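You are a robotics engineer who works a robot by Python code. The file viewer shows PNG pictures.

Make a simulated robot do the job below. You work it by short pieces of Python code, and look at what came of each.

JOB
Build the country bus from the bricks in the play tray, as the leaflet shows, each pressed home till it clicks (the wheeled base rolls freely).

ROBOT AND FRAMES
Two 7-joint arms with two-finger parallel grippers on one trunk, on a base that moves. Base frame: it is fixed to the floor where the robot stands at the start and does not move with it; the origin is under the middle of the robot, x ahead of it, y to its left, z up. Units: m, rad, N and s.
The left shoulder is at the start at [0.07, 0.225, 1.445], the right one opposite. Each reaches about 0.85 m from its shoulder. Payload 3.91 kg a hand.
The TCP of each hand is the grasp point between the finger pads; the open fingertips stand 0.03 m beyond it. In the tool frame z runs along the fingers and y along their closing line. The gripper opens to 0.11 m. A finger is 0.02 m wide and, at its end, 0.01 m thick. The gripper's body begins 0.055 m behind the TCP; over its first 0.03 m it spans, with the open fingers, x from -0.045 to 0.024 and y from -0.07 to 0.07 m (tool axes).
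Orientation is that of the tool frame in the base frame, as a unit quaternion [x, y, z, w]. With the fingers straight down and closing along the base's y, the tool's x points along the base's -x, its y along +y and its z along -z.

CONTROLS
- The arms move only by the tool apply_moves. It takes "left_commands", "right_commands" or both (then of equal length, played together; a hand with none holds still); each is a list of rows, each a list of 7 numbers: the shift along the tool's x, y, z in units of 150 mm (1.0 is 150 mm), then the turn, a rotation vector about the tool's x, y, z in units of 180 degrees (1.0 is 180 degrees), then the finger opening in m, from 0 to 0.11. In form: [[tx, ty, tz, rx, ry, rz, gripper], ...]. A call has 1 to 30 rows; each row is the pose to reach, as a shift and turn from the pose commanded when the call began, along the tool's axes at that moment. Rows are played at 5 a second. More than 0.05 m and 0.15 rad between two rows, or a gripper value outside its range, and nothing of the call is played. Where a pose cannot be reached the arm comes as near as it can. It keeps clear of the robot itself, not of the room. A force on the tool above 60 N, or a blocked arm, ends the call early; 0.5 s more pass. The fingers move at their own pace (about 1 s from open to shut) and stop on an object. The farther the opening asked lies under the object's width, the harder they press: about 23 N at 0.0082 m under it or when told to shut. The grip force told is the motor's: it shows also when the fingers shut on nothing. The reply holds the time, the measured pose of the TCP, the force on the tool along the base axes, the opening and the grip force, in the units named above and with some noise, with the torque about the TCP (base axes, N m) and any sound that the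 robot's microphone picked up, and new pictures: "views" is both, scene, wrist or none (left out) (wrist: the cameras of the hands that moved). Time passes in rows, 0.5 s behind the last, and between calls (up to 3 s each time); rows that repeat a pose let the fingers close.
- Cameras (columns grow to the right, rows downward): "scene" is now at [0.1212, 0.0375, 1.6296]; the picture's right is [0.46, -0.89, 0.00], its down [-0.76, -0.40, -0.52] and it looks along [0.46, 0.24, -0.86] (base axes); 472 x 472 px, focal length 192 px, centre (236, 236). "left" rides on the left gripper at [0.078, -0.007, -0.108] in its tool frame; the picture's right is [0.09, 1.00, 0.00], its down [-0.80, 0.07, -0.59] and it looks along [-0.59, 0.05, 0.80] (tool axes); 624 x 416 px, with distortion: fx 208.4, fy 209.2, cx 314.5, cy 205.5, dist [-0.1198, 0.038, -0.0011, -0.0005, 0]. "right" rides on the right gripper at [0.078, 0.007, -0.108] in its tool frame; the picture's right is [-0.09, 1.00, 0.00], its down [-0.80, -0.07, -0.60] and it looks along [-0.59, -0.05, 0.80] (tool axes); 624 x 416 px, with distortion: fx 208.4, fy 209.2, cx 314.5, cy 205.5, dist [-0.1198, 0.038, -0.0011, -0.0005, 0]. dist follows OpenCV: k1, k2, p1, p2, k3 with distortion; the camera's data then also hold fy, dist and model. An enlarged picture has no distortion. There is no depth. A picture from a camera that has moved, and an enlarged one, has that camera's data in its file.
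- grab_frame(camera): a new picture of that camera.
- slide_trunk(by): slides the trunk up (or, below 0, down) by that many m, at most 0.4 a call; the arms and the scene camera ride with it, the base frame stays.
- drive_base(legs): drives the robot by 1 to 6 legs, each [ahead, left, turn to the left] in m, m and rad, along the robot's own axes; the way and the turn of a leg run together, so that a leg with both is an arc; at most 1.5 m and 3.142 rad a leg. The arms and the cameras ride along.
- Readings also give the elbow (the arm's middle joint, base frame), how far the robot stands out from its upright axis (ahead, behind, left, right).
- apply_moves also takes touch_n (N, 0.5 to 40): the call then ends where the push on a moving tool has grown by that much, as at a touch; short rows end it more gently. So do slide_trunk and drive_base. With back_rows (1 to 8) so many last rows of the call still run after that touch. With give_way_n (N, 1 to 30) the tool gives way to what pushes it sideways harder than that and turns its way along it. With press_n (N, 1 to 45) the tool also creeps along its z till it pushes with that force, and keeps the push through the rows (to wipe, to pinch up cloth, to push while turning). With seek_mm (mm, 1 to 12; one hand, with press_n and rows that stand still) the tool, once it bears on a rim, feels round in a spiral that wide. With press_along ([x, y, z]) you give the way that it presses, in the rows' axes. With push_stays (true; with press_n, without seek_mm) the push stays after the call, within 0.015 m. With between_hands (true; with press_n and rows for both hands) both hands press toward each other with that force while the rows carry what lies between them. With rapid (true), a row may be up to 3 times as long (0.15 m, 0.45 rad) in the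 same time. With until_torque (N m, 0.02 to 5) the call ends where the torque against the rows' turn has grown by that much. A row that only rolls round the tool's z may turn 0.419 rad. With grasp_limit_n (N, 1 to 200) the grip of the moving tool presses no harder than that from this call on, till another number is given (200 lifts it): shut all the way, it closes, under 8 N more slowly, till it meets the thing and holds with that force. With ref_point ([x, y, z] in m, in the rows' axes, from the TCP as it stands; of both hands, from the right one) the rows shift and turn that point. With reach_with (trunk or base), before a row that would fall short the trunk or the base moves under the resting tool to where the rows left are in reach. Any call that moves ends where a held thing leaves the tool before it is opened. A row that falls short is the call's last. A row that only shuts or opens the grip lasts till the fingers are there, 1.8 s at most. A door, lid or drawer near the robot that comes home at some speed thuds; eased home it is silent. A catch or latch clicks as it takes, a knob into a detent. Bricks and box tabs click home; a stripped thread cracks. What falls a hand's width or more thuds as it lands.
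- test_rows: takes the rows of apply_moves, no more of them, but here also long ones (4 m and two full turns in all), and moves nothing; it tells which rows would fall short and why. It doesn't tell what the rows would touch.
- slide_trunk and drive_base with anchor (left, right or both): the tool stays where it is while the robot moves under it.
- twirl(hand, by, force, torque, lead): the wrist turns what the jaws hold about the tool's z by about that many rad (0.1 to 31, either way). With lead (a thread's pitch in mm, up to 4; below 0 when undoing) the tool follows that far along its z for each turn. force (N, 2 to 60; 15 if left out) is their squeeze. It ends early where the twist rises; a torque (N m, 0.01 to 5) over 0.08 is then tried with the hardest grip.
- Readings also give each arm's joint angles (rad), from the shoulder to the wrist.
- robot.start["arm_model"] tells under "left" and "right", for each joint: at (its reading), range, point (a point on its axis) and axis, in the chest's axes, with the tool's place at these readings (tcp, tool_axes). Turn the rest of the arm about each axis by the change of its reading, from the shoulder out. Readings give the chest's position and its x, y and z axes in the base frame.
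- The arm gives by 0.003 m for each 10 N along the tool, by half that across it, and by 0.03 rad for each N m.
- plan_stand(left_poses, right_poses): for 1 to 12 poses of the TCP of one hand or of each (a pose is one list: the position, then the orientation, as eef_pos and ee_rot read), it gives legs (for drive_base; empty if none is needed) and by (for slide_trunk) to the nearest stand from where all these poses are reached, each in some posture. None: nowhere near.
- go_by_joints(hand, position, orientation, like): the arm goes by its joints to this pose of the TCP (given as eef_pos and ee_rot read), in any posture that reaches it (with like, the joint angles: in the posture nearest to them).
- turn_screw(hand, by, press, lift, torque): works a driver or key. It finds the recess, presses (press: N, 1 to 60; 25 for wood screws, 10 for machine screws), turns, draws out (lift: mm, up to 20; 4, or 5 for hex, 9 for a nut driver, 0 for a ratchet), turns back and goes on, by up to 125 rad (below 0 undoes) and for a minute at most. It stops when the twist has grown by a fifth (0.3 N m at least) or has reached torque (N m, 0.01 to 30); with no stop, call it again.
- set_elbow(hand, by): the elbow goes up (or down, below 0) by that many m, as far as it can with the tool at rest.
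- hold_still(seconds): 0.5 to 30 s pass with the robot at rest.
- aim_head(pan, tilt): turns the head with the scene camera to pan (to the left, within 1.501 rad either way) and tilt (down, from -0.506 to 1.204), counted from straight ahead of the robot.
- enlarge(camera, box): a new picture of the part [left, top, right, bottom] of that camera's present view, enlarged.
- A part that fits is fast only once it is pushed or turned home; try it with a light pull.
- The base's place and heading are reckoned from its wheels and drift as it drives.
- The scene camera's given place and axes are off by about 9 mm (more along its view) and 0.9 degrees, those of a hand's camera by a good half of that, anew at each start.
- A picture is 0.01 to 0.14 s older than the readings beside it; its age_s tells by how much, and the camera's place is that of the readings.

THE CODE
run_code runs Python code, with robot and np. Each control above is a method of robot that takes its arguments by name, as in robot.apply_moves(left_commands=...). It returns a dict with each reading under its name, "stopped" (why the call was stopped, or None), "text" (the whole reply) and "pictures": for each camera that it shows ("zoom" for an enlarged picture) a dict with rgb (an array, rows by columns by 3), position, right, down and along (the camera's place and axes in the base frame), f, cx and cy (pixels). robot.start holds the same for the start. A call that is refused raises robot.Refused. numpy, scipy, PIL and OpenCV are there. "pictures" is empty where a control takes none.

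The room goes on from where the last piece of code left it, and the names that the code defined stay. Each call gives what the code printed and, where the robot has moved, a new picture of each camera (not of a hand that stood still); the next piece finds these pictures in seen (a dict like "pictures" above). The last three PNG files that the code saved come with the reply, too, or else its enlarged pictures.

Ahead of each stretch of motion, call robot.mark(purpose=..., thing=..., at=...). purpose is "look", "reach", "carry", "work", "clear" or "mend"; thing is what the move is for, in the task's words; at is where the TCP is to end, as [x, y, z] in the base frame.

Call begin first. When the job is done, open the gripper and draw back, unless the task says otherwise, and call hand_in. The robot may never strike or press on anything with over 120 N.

Request:
begin()

```text
The code runs in /workdir/runs/start0.
time: 0.0
left_eef_pos: [0.3814, 0.3425, 1.0913]
left_ee_rot: [0.001, 1.0, 0.001, -0.001]
left_ft_force: [-0.2, -0.2, -0.6]
left_torque: [-0.02, 0.02, 0.02]
left_finger_gap: 0.11
left_gripper_force: 0.0
left_joint angles: [-0.78, 2.251, 0.169, 2.073, -0.73, 0.101, 2.456]
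left_elbow: [0.2185, 0.4561, 1.5674]
right_eef_pos: [0.3744, 0.0095, 1.0876]
right_ee_rot: [0.0, 1.0, -0.001, -0.002]
right_ft_force: [0.1, 0.6, -0.9]
right_torque: [0.01, 0.01, -0.03]
right_finger_gap: 0.11
right_gripper_force: 0.1
right_joint angles: [0.033, -0.099, -0.593, 1.911, -0.155, -1.998, 0.74]
right_elbow: [0.0951, -0.1843, 1.1494]
trunk travel left (down, up): [-0.94, 0.0]
robot x, y, heading: [0.0013, -0.002, -0.001]
stands out: [0.434, 0.265, 0.539, 0.283]
chest position: [0.0039, 0.0028, 1.445]
chest axes: [[1.0, 0.0, -0.003], [0.0, 1.0, -0.0018], [0.003, 0.0018, 1.0]]
head pan, tilt: [0.483, 1.025]
at 0 s; pictures: scene, right, left
```

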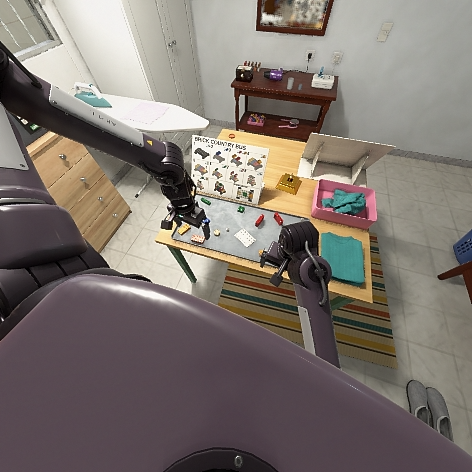

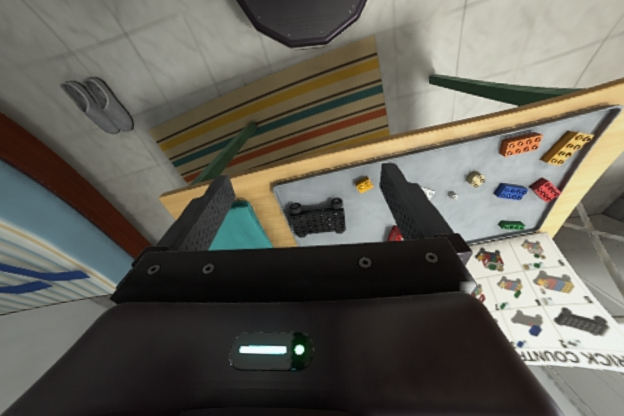

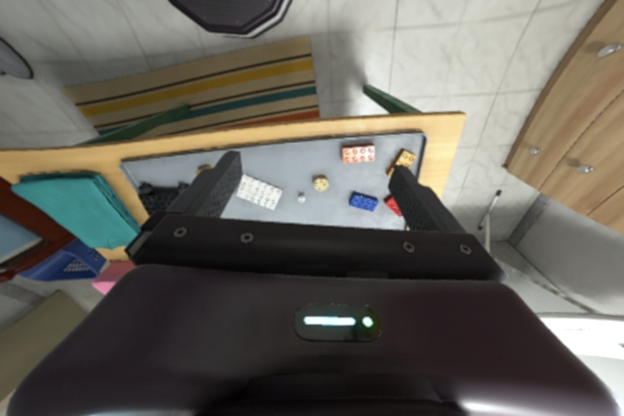

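```python
print(robot.start.keys())
for k,v in robot.start['pictures'].items():
    print(k,{a:(b if a!='rgb' else b.shape) for a,b in v.items()})
print(robot.start['arm_model'])
from PIL import Image
r=robot.enlarge(camera='scene',box=[188,130,272,214])
print(r['text'])
z=r['pictures']['zoom']; print({a:(b if a!='rgb' else b.shape) for a,b in z.items()})
Image.fromarray(z['rgb']).save('leaf.png')
r=robot.enlarge(camera='scene',box=[160,170,320,330])
z=r['pictures']['zoom']
Image.fromarray(z['rgb']).save('tray.png')
```

```text
dict_keys(['stopped', 'text', 'time', 'left_eef_pos', 'left_ee_rot', 'left_ft_force', 'left_torque', 'left_finger_gap', 'left_gripper_force', 'left_joint angles', 'left_elbow', 'right_eef_pos', 'right_ee_rot', 'right_ft_force', 'right_torque', 'right_finger_gap', 'right_gripper_force', 'right_joint angles', 'right_elbow', 'trunk travel left (down, up)', 'robot x, y, heading', 'stands out', 'chest position', 'chest axes', 'head pan, tilt', 'pictures', 'arm_model'])
scene {'position': array([0.1212, 0.0375, 1.6296]), 'right': array([ 4.641e-01, -8.858e-01,  1.000e-04]), 'down': array([-0.7582, -0.3973, -0.5169]), 'along': array([ 0.4579,  0.2398, -0.8561]), 'f': 191.9, 'cx': 236.0, 'cy': 236.0, 'age_s': 0.102, 'rgb': (472, 472, 3)}
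right {'position': array([0.2984, 0.0168, 1.1963]), 'right': array([8.89e-02, 9.96e-01, 2.00e-04]), 'down': array([ 0.8013, -0.0717,  0.594 ]), 'along': array([ 0.5917, -0.0526, -0.8044]), 'f': 208.4, 'cx': 314.5, 'cy': 205.5, 'fy': 209.2, 'dist': array([-0.1198,  0.038 , -0.0011, -0.0005,  0.    ]), 'model': 'radial', 'age_s': 0.102, 'rgb': (416, 624, 3)}
left {'position': array([0.3041, 0.3347, 1.2007]), 'right': array([-0.0891,  0.996 , -0.0012]), 'down': array([0.8018, 0.0724, 0.5931]), 'along': array([ 0.5908,  0.0519, -0.8051]), 'f': 208.4, 'cx': 314.5, 'cy': 205.5, 'fy': 209.2, 'dist': array([-0.1198,  0.038 , -0.0011, -0.0005,  0.    ]), 'model': 'radial', 'age_s': 0.114, 'rgb': (416, 624, 3)}
{'left': {'at': [-0.78086, 2.25235, 0.17, 2.07258, -0.72885, 0.10175, 2.45655], 'range': [[-1.15192, 2.96706], [-0.40143, 2.56563], [-2.56563, 2.56563], [0.03491, 2.51327], [-1.46608, 1.46608], [-2.00713, 2.00713], [-3.00197, 3.00197]], 'point': [[0.0656, 0.1525, 0.0007], [0.0656, 0.2225, 0.0008], [0.1054, 0.2923, 0.0413], [0.2141, 0.4531, 0.1239], [0.3674, 0.333, -0.0852], [0.3737, 0.338, -0.1597], [0.3739, 0.3381, -0.2147]], 'axis': [[0.0, -1.0, -0.0018], [0.7125, 0.0012, -0.7017], [-0.442, -0.7758, -0.4502], [-0.4166, 0.622, -0.663], [-0.7696, -0.6295, -0.107], [-0.633, 0.7742, -0.0011], [-0.0049, -0.0026, 1.0]], 'slides': [False, False, False, False, False, False, False], 'tcp': [0.3746, 0.3385, -0.3497], 'tool_axes': [[-1.0, -0.0003, -0.0049], [-0.0004, 1.0, 0.0026], [0.0049, 0.0026, -1.0]]}, 'right': {'at': [0.03351, -0.09931, -0.59394, 1.91201, -0.15481, -1.99788, 0.73915], 'range': [[-1.15192, 2.96706], [-0.40143, 2.56563], [-2.56563, 2.56563], [0.03491, 2.51327], [-1.46608, 1.46608], [-2.00713, 2.00713], [-3.00197, 3.00197]], 'point': [[0.0656, -0.1575, 0.0001], [0.0656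, -0.2275, 0.0], [0.0689, -0.2184, -0.0895], [0.0931, -0.1861, -0.2965], [0.3177, -0.0406, -0.1966], [0.368, 0.0053, -0.1651], [0.3682, 0.0055, -0.2201]], 'axis': [[0.0, -1.0, -0.0018], [-0.9993, 0.0001, -0.0366], [0.0364, 0.101, -0.9942], [0.5623, -0.8245, -0.0631], [0.3107, 0.2814, -0.9079], [0.6738, -0.7389, 0.0015], [0.0051, 0.0026, -1.0]], 'slides': [False, False, False, False, False, False, False], 'tcp': [0.3689, 0.0058, -0.3551], 'tool_axes': [[-1.0, -0.0002, -0.0051], [-0.0002, 1.0, 0.0026], [0.0051, 0.0026, -1.0]]}}
5.62 times; it has an f, cx and cy of its own
{'position': array([0.1212, 0.0375, 1.6296]), 'right': array([ 4.641e-01, -8.858e-01,  1.000e-04]), 'down': array([-0.7582, -0.3973, -0.5169]), 'along': array([ 0.4579,  0.2398, -0.8561]), 'f': 1078.1, 'cx': 269.7, 'cy': 595.6, 'age_s': 0.102, 'rgb': (472, 472, 3)}
at 0 s; pictures: leaf.png, tray.png
```

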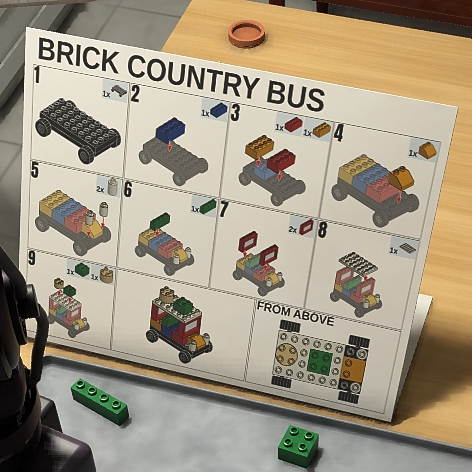

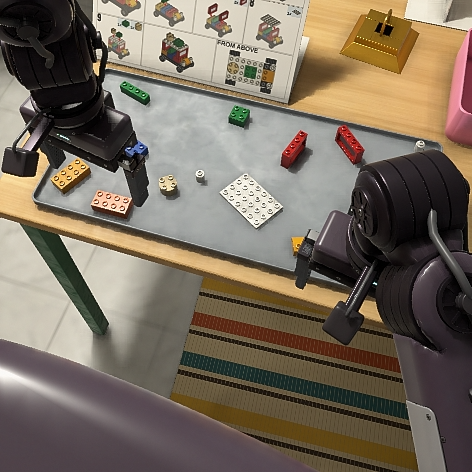

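```python
def zoom(cam,box,name=None,size=None):
    r=robot.enlarge(camera=cam,box=[float(b) for b in box])
    z=r['pictures']['zoom']
    if name:
        im=Image.fromarray(z['rgb'])
        if size: im=im.resize((size,int(size*im.height/im.width)),Image.LANCZOS)
        im.save(name)
    return z
z=zoom('scene',[190,136,234,180],'a.png',900)
z=zoom('scene',[226,141,270,185],'b.png',900)
z=zoom('scene',[190,165,234,209],'c.png',900)
```

```text
at 0 s; pictures: a.png, b.png, c.png
```

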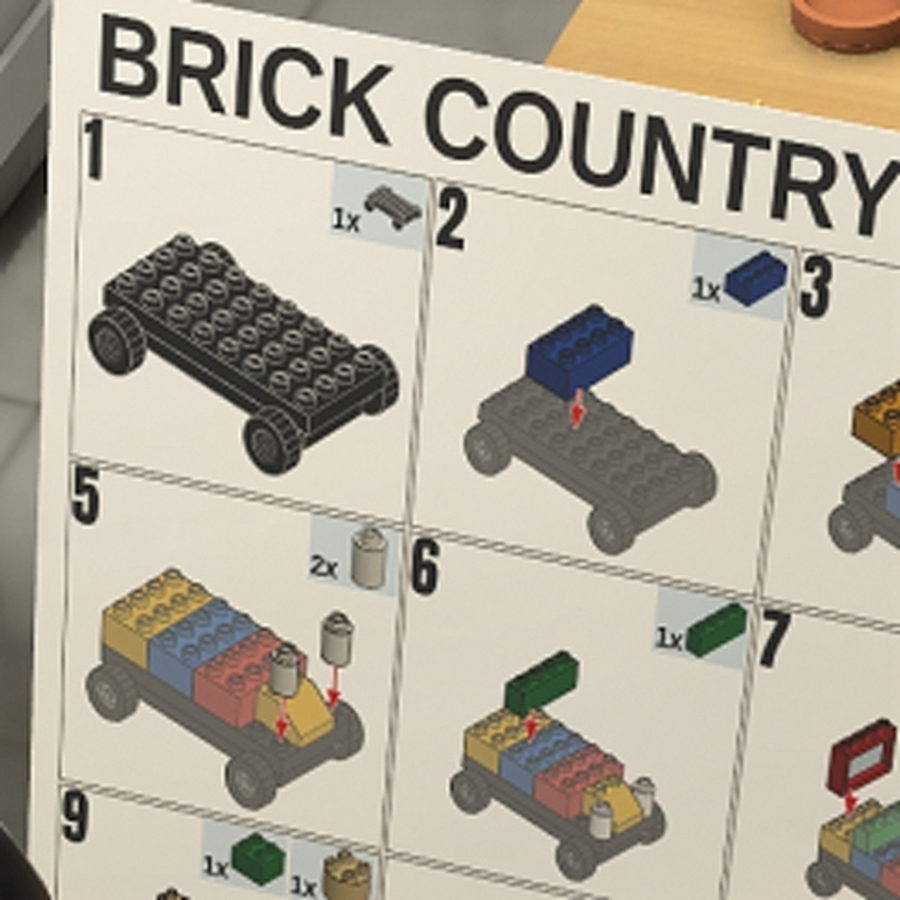

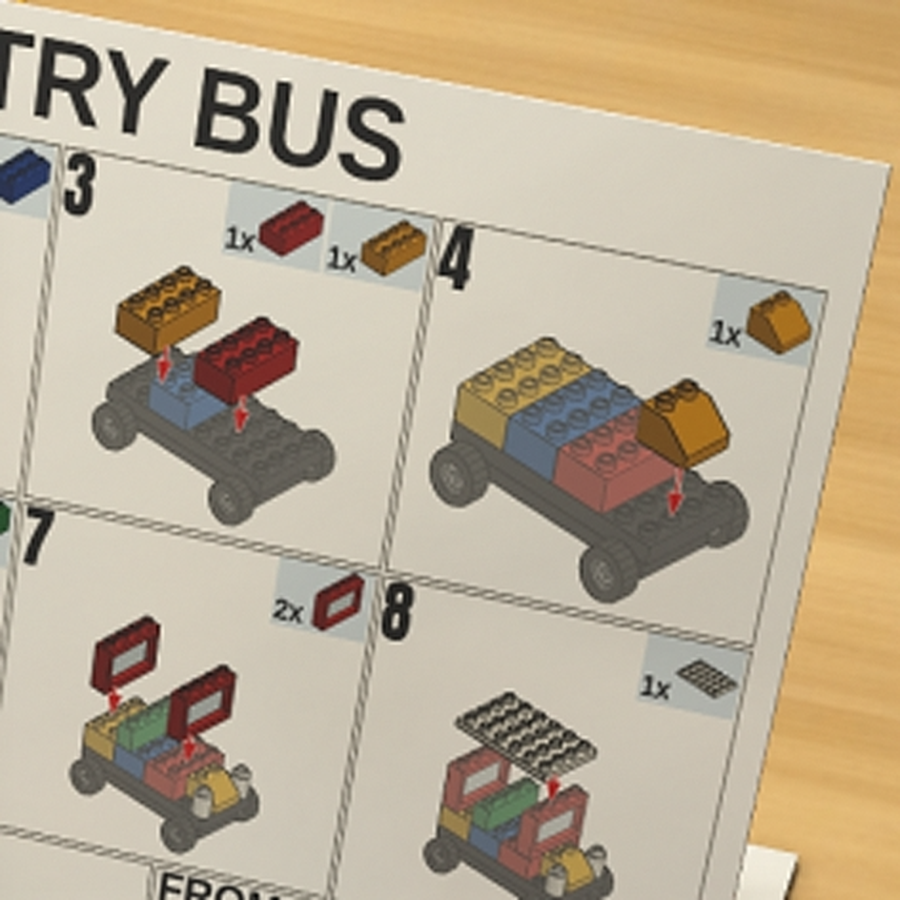

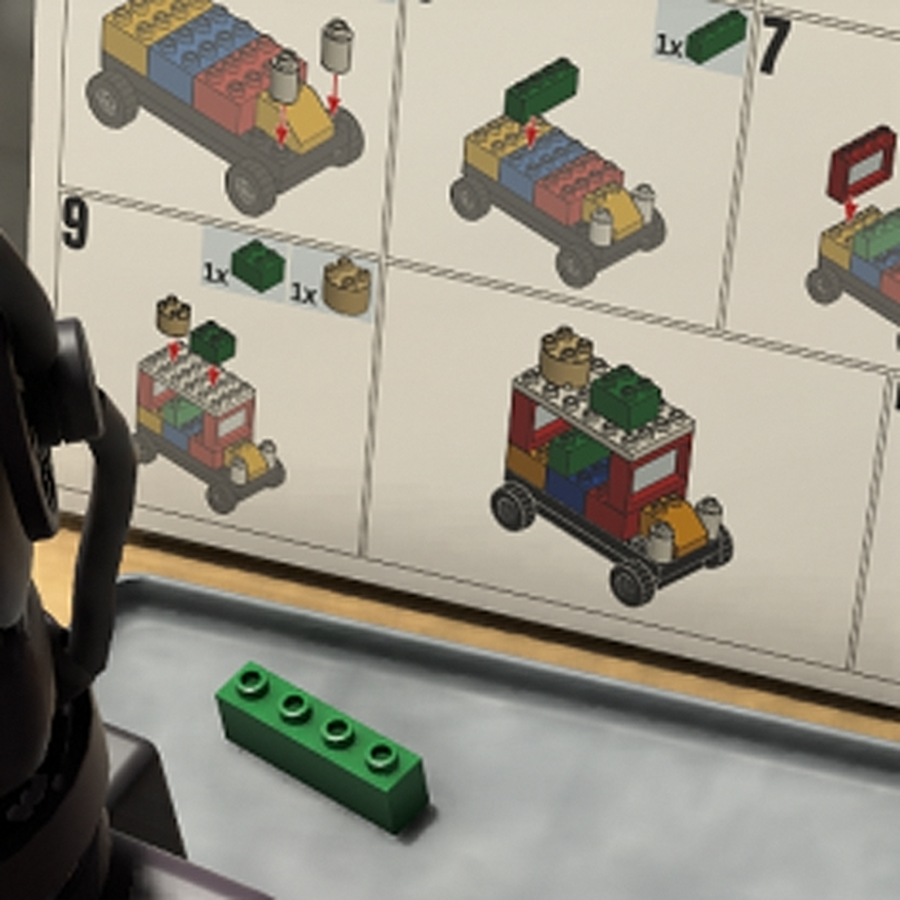

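```python
z=zoom('scene',[228,178,262,212],'a.png',900)
z=zoom('scene',[165,190,235,260],'b.png',1000)
z=zoom('scene',[225,195,305,275],'c.png',1000)
```

```text
at 0 s; pictures: a.png, b.png, c.png
```

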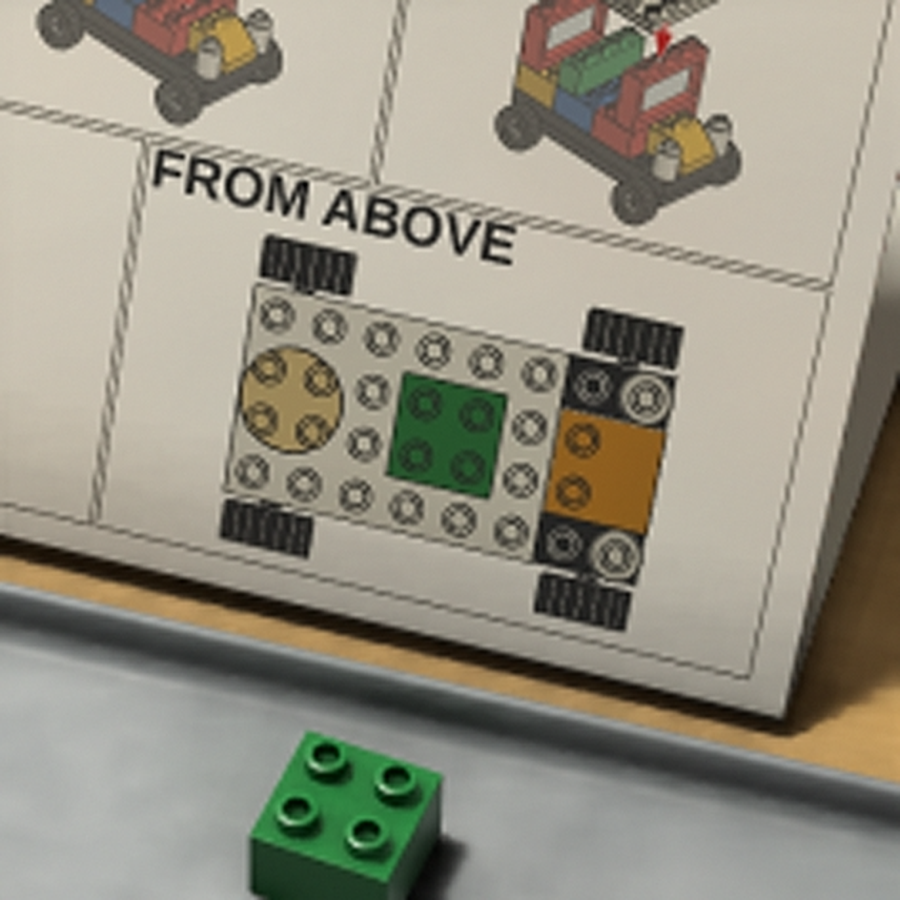

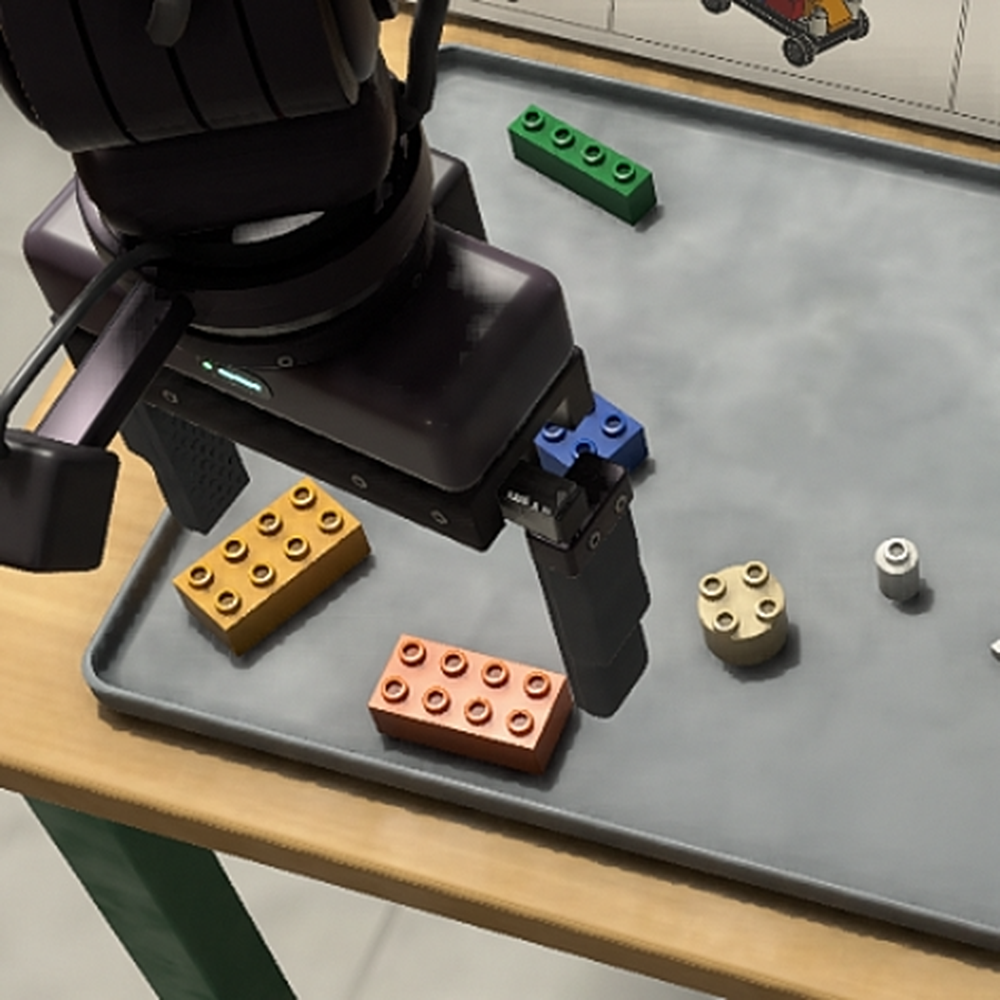

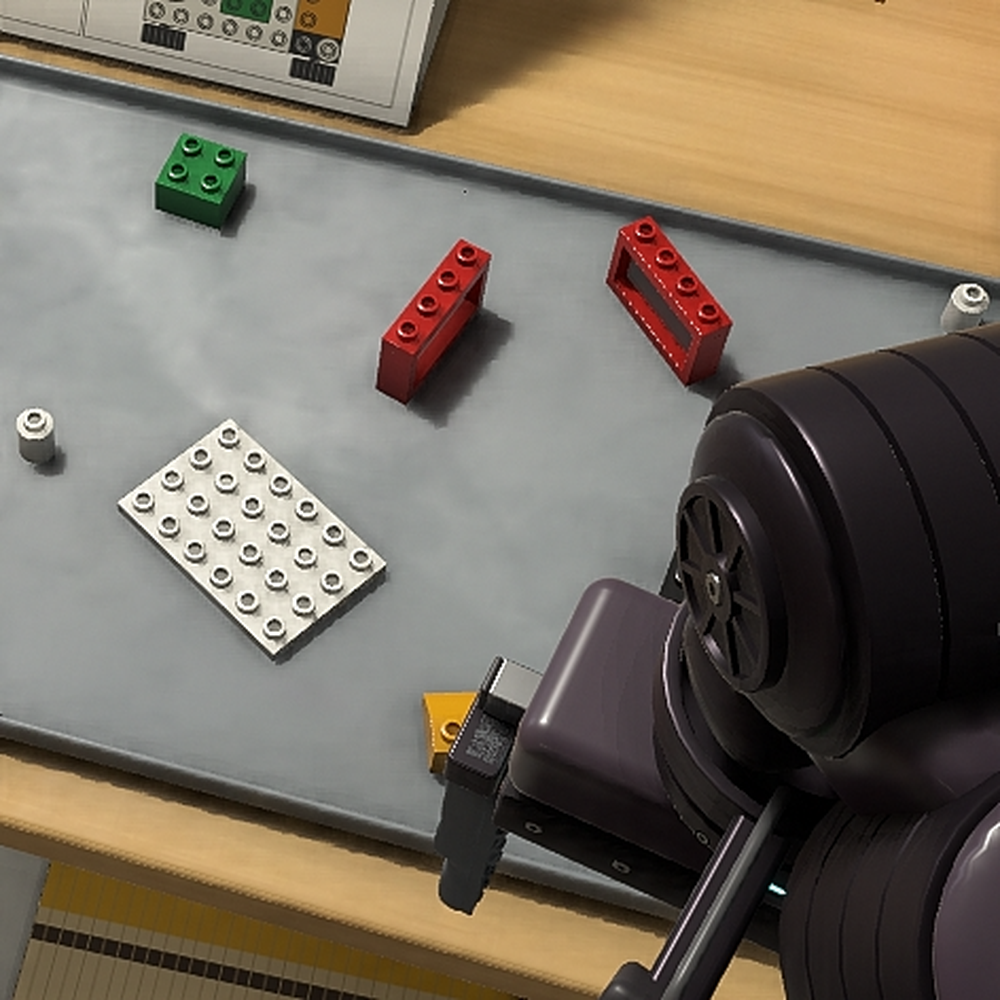

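```python
z=zoom('right',[265,165,405,258],'a.png',1100)
z=zoom('right',[465,115,615,245],'b.png',1100)
z=zoom('left',[290,120,440,230],'c.png',1100)
print(z['rgb'].shape)
```

```text
(414, 624, 3)
at 0 s; pictures: a.png, b.png, c.png
```

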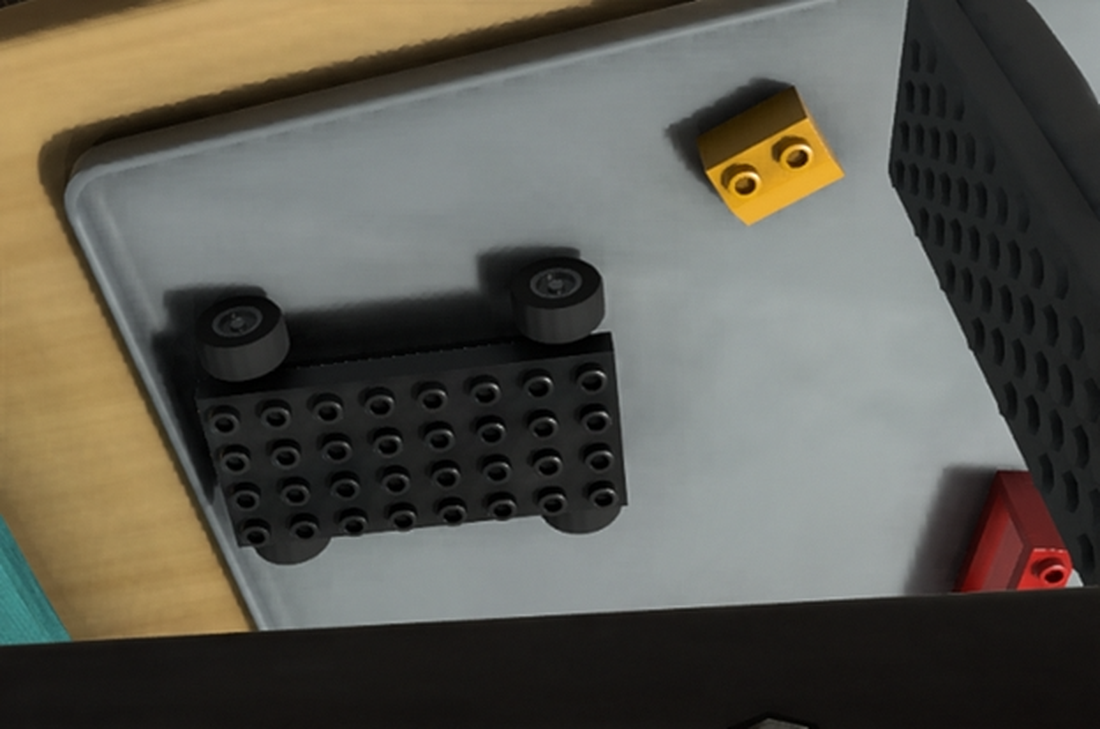

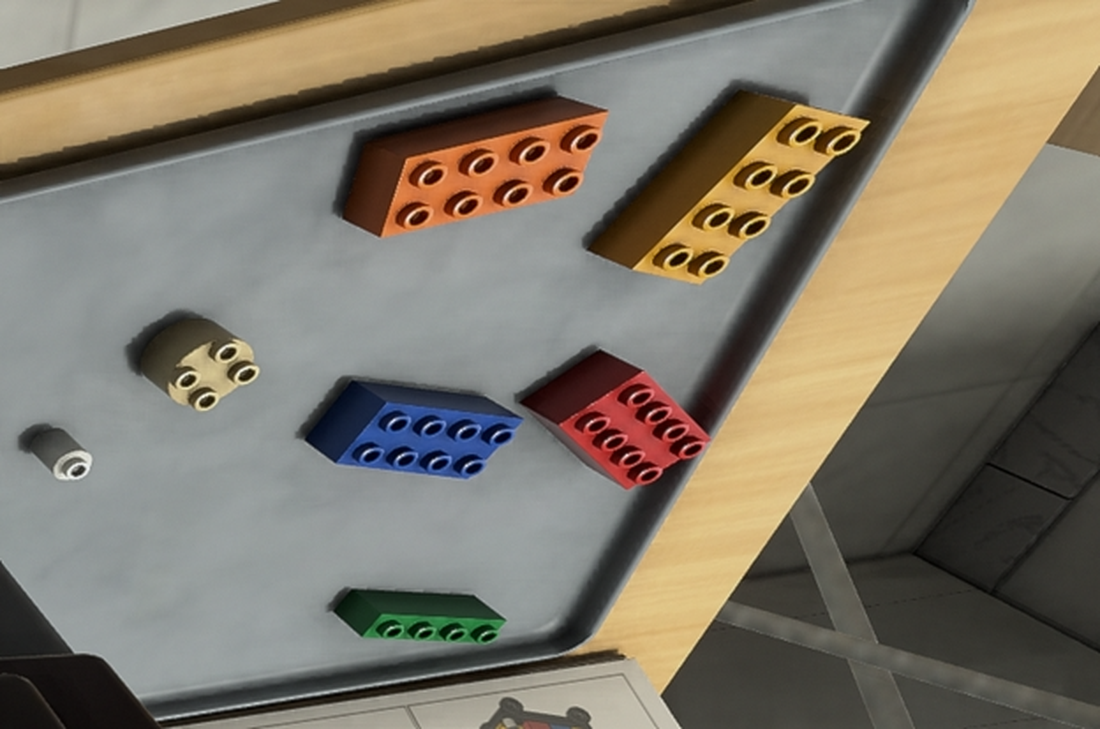

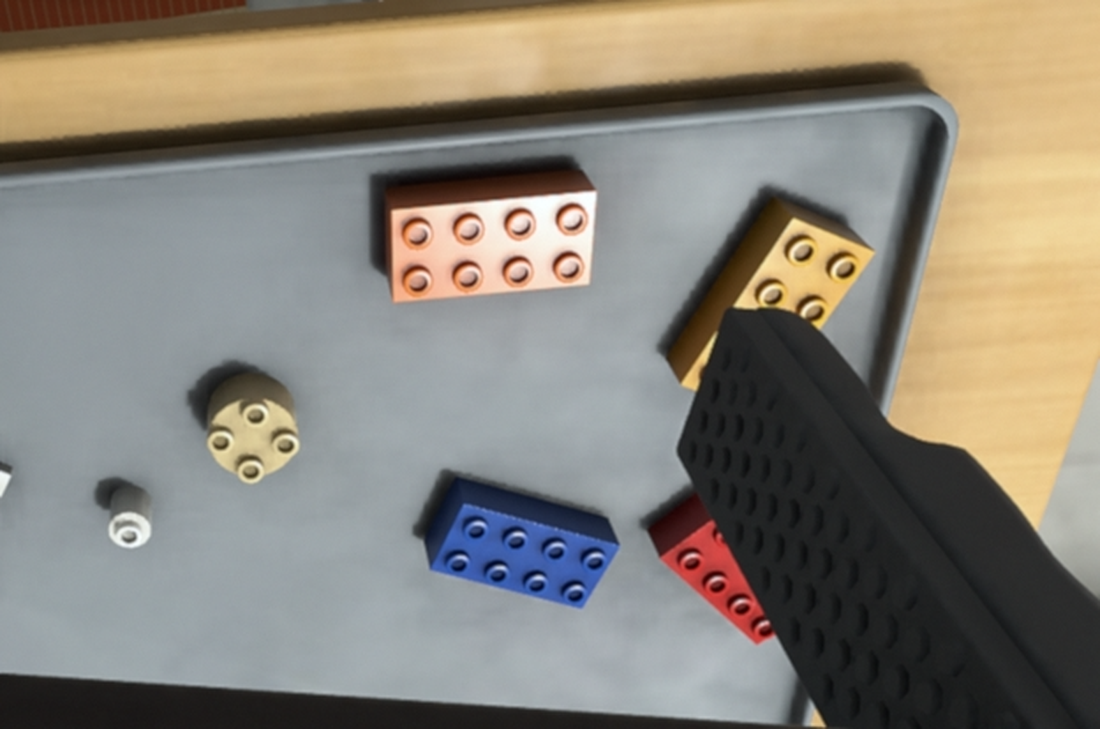

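```python
def zoomrot(cam,box,name,size=1100,rot=180):
    z=zoom(cam,box)
    im=Image.fromarray(z['rgb']).rotate(rot)
    im=im.resize((size,int(size*im.height/im.width)),Image.LANCZOS); im.save(name); return z
z=zoomrot('right',[465,228,570,298],'a.png')
z=zoomrot('right',[490,275,615,358],'b.png')
z=zoom('scene',[206,164,254,192],'c.png',1200)
```

```text
at 0 s; pictures: a.png, b.png, c.png
```

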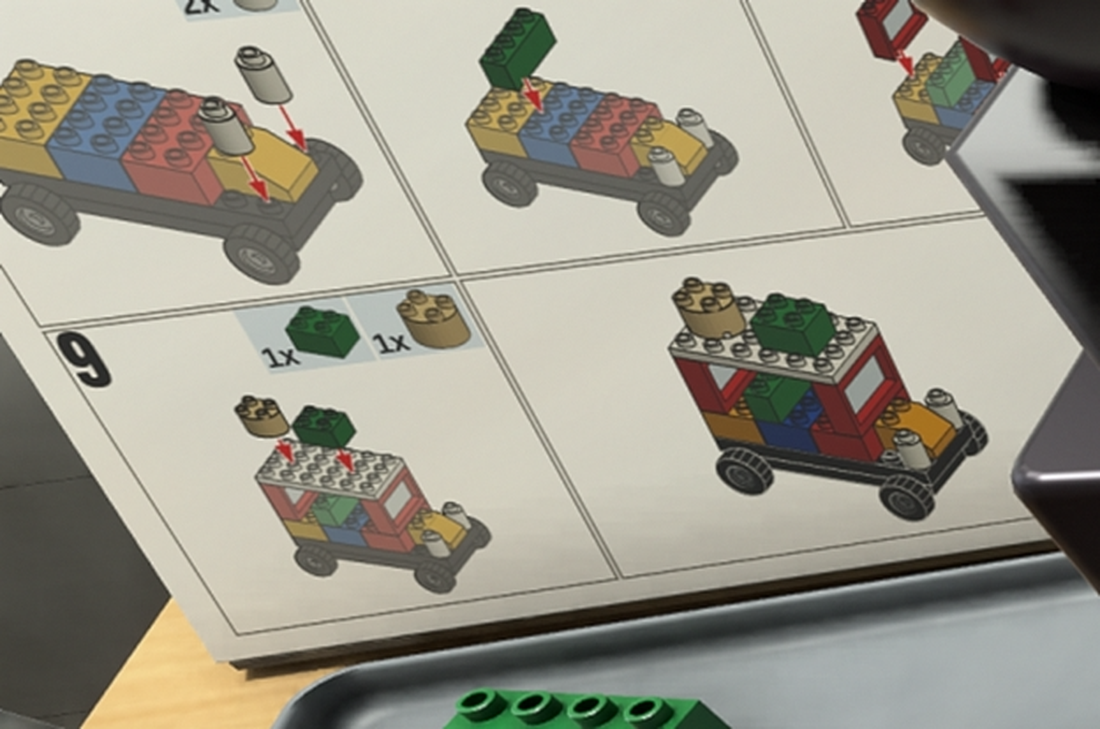

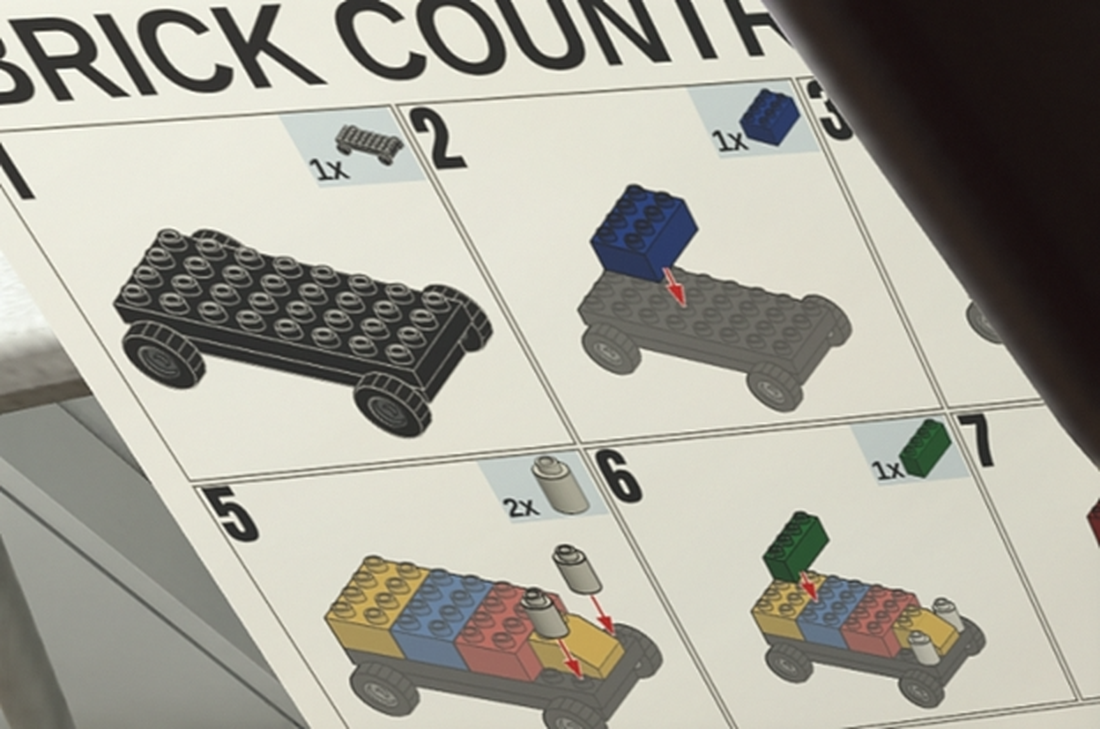

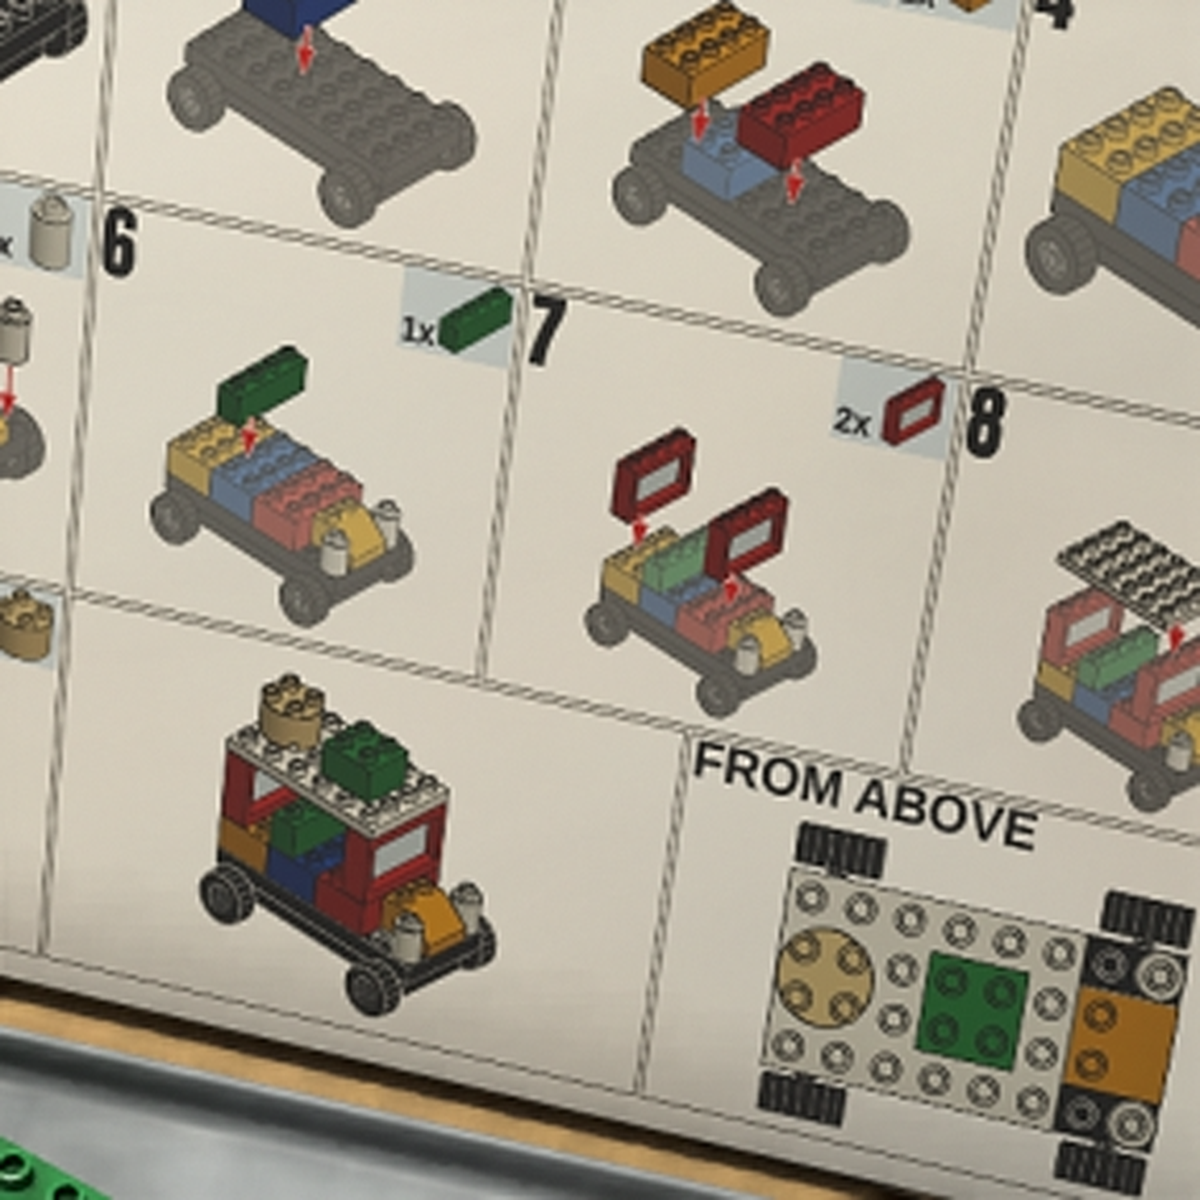

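```python
import cv2, pickle
from scipy.spatial.transform import Rotation as Rot
from scipy.optimize import least_squares
np.set_printoptions(precision=4,suppress=True,linewidth=160)
def ray(z,u,v):
    d=z['along']+z['right']*(u-z['cx'])/z['f']+z['down']*(v-z['cy'])/z.get('fy',z['f'])
    return z['position'],d/np.linalg.norm(d)
def tri(rs):
    A=np.zeros((3,3));b=np.zeros(3)
    for o,d in rs:
        M=np.eye(3)-np.outer(d,d);A+=M;b+=M@o
    p=np.linalg.solve(A,b)
    return p,[np.linalg.norm((np.eye(3)-np.outer(d,d))@(p-o)) for o,d in rs]
def onz(z,u,v,h):
    o,d=ray(z,u,v);return o+d*(h-o[2])/d[2]
zS1=zoom('scene',[165,190,235,260]); zS2=zoom('scene',[225,195,305,275])
zR1=zoom('right',[265,165,405,258]); zR2=zoom('right',[465,115,615,245]); zL1=zoom('left',[290,120,440,230])
for z in (zS1,zS2,zR1,zR2,zL1): print({a:(b if a!='rgb' else b.shape) for a,b in z.items()})
s=472/1000; w=624/1100
# orange brick corner studs
for name,S,Rr,L in [('or1',(411,651),(583,137),(571,217)),('or2',(537,683),(413,214),(416,279)),('or3',(394,688),(583,137),(571,217)),('or4',(520,720),(428,173),(417,232)),('or5',(411,651),(564,181),(568,266)),('round',(897,548),(74,466),(127,533))]:
    print(name,tri([ray(zS1,S[0]*s,S[1]*s),ray(zR2,Rr[0]*w,Rr[1]*w),ray(zL1,L[0]*w,L[1]*w)]), tri([ray(zR2,Rr[0]*w,Rr[1]*w),ray(zL1,L[0]*w,L[1]*w)]))
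```

```text
{'position': array([0.1212, 0.0375, 1.6296]), 'right': array([ 0.4641, -0.8858,  0.0001]), 'down': array([-0.7582, -0.3973, -0.5169]), 'along': array([ 0.4579,  0.2398, -0.8561]), 'f': 1293.7, 'cx': 478.7, 'cy': 310.2, 'age_s': 0.102, 'rgb': (472, 472, 3)}
{'position': array([0.1212, 0.0375, 1.6296]), 'right': array([ 0.4641, -0.8858,  0.0001]), 'down': array([-0.7582, -0.3973, -0.5169]), 'along': array([ 0.4579,  0.2398, -0.8561]), 'f': 1132.0, 'cx': 64.9, 'cy': 241.9, 'age_s': 0.102, 'rgb': (472, 472, 3)}
{'position': array([0.2984, 0.0168, 1.1963]), 'right': array([0.0889, 0.996 , 0.0002]), 'down': array([ 0.8013, -0.0717,  0.594 ]), 'along': array([ 0.5917, -0.0526, -0.8044]), 'f': 904.6, 'cx': 218.1, 'cy': 179.3, 'age_s': 0.102, 'rgb': (414, 624, 3)}
{'position': array([0.2984, 0.0168, 1.1963]), 'right': array([0.0889, 0.996 , 0.0002]), 'down': array([ 0.8013, -0.0717,  0.594 ]), 'along': array([ 0.5917, -0.0526, -0.8044]), 'f': 603.3, 'cx': -386.9, 'cy': 286.7, 'age_s': 0.102, 'rgb': (414, 624, 3)}
{'position': array([0.3041, 0.3347, 1.2007]), 'right': array([-0.0891,  0.996 , -0.0012]), 'down': array([0.8018, 0.0724, 0.5931]), 'along': array([ 0.5908,  0.0519, -0.8051]), 'f': 743.9, 'cx': 118.8, 'cy': 322.1, 'age_s': 0.114, 'rgb': (414, 624, 3)}
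or1 (array([0.456 , 0.4567, 0.8112]), [np.float64(0.007551127746699409), np.float64(0.0023226998148853074), np.float64(0.009652818007609365)]) (array([0.4537, 0.4602, 0.8077]), [np.float64(0.005826701273895632), np.float64(0.005826701273895591)])
or2 (array([0.4781, 0.4144, 0.8053]), [np.float64(0.003590257741264301), np.float64(0.00704483538239413), np.float64(0.004996367108118361)]) (array([0.4795, 0.4163, 0.8052]), [np.float64(0.0058109446134180075), np.float64(0.005810944613418011)])
or3 (array([0.452 , 0.4571, 0.8085]), [np.float64(0.004400526842326112), np.float64(0.007070441875136055), np.float64(0.005394474983579252)]) (array([0.4537, 0.4602, 0.8077]), [np.float64(0.005826701273895632), np.float64(0.005826701273895591)])
or4 (array([0.4624, 0.4117, 0.8055]), [np.float64(0.0035948331472721497), np.float64(0.006806568882141437), np.float64(0.005097042045728252)]) (array([0.4636, 0.4137, 0.8054]), [np.float64(0.0057102891529381946), np.float64(0.005710289152938036)])
or5 (array([0.4681, 0.4605, 0.8079]), [np.float64(0.004547438218271044), np.float64(0.007496618629736083), np.float64(0.0052577225590038495)]) (array([0.4702, 0.4636, 0.807 ]), [np.float64(0.005998059724007557), np.float64(0.005998059724007583)])
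round (array([0.5874, 0.3279, 0.8033]), [np.float64(0.002733915774092122), np.float64(0.0067492586916612215), np.float64(0.004032413966127619)]) (array([0.5896, 0.3282, 0.8026]), [np.float64(0.005363254034489664), np.float64(0.005363254034489648)])
at 0 s; pictures: 018_zoom.png, 019_zoom.png, 020_zoom.png
```

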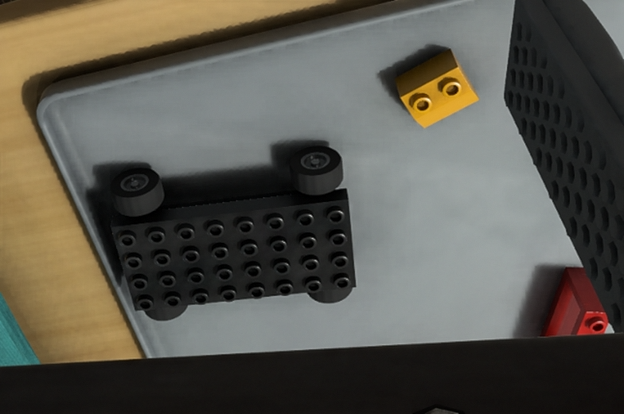

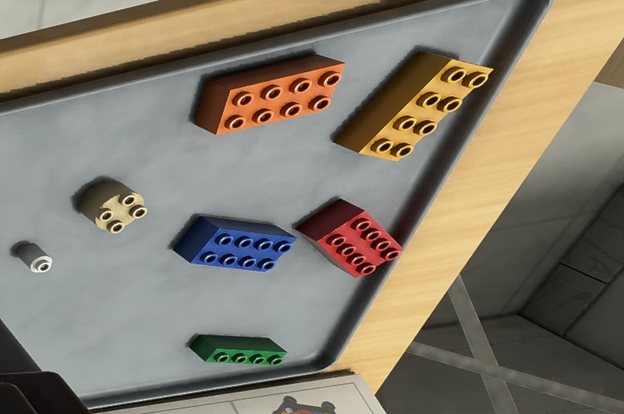

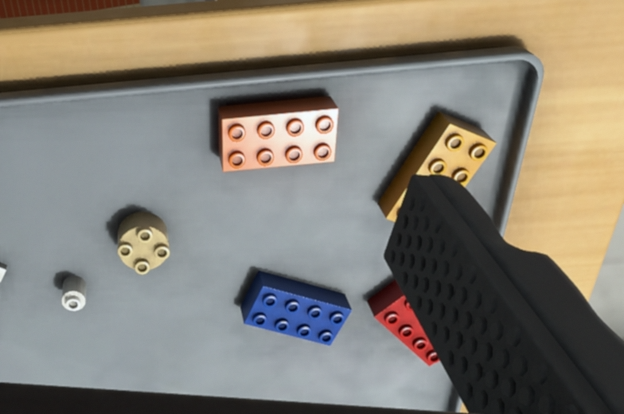

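```python
def proj(z,P):
    P=np.atleast_2d(P)-z['position']
    d=P@z['along']
    return np.c_[z['cx']+z['f']*(P@z['right'])/d, z['cy']+z.get('fy',z['f'])*(P@z['down'])/d]
def ortho(zs,h,xr,yr,res=0.0006):
    xs=np.arange(xr[1],xr[0],-res); ys=np.arange(yr[1],yr[0],-res)
    X,Y=np.meshgrid(xs,ys,indexing='ij')
    P=np.c_[X.ravel(),Y.ravel(),np.full(X.size,h)]
    out=np.zeros(X.shape+(3,),np.uint8)
    for z in zs:
        uv=proj(z,P).reshape(X.shape+(2,)).astype(np.float32)-0.5
        im=cv2.remap(z['rgb'],uv[...,0],uv[...,1],cv2.INTER_CUBIC)
        H,W=z['rgb'].shape[:2]
        m=(uv[...,0]>0)&(uv[...,0]<W-1)&(uv[...,1]>0)&(uv[...,1]<H-1)
        out[m]=im[m]
    return out,xs,ys
def grid(out,xs,ys,step=0.05):
    out=out.copy()
    for x in np.arange(np.ceil(xs[-1]/step)*step,xs[0],step):
        i=int(round((xs[0]-x)/(xs[0]-xs[1]))); cv2.line(out,(0,i),(out.shape[1],i),(0,255,255),1); cv2.putText(out,'%.2f'%x,(2,i-2),0,0.45,(255,0,255),1)
    for y in np.arange(np.ceil(ys[-1]/step)*step,ys[0],step):
        j=int(round((ys[0]-y)/(ys[0]-ys[1]))); cv2.line(out,(j,0),(j,out.shape[0]),(0,255,255),1); cv2.putText(out,'%.2f'%y,(j+2,12),0,0.45,(255,0,255),1)
    return out
zS3=zoom('scene',[150,130,390,330]); zS4=zoom('scene',[270,195,350,275])
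o,xs,ys=ortho([zS3,zS4,zS1,zS2],0.804,(0.35,0.95),(-0.25,0.62))
Image.fromarray(grid(o,xs,ys)).save('a.png')
zR3=zoom('right',[230,130,470,290]);zR4=zoom('right',[400,100,624,300])
o,xs,ys=ortho([zR3,zR4,zR1,zR2],0.804,(0.35,0.95),(-0.25,0.62))
Image.fromarray(grid(o,xs,ys)).save('b.png')
zL2=zoom('left',[100,120,300,250])
o,xs,ys=ortho([zL2,zL1],0.804,(0.35,0.95),(-0.25,0.62))
Image.fromarray(grid(o,xs,ys)).save('c.png')
```

```text
at 0 s; pictures: a.png, b.png, c.png
```

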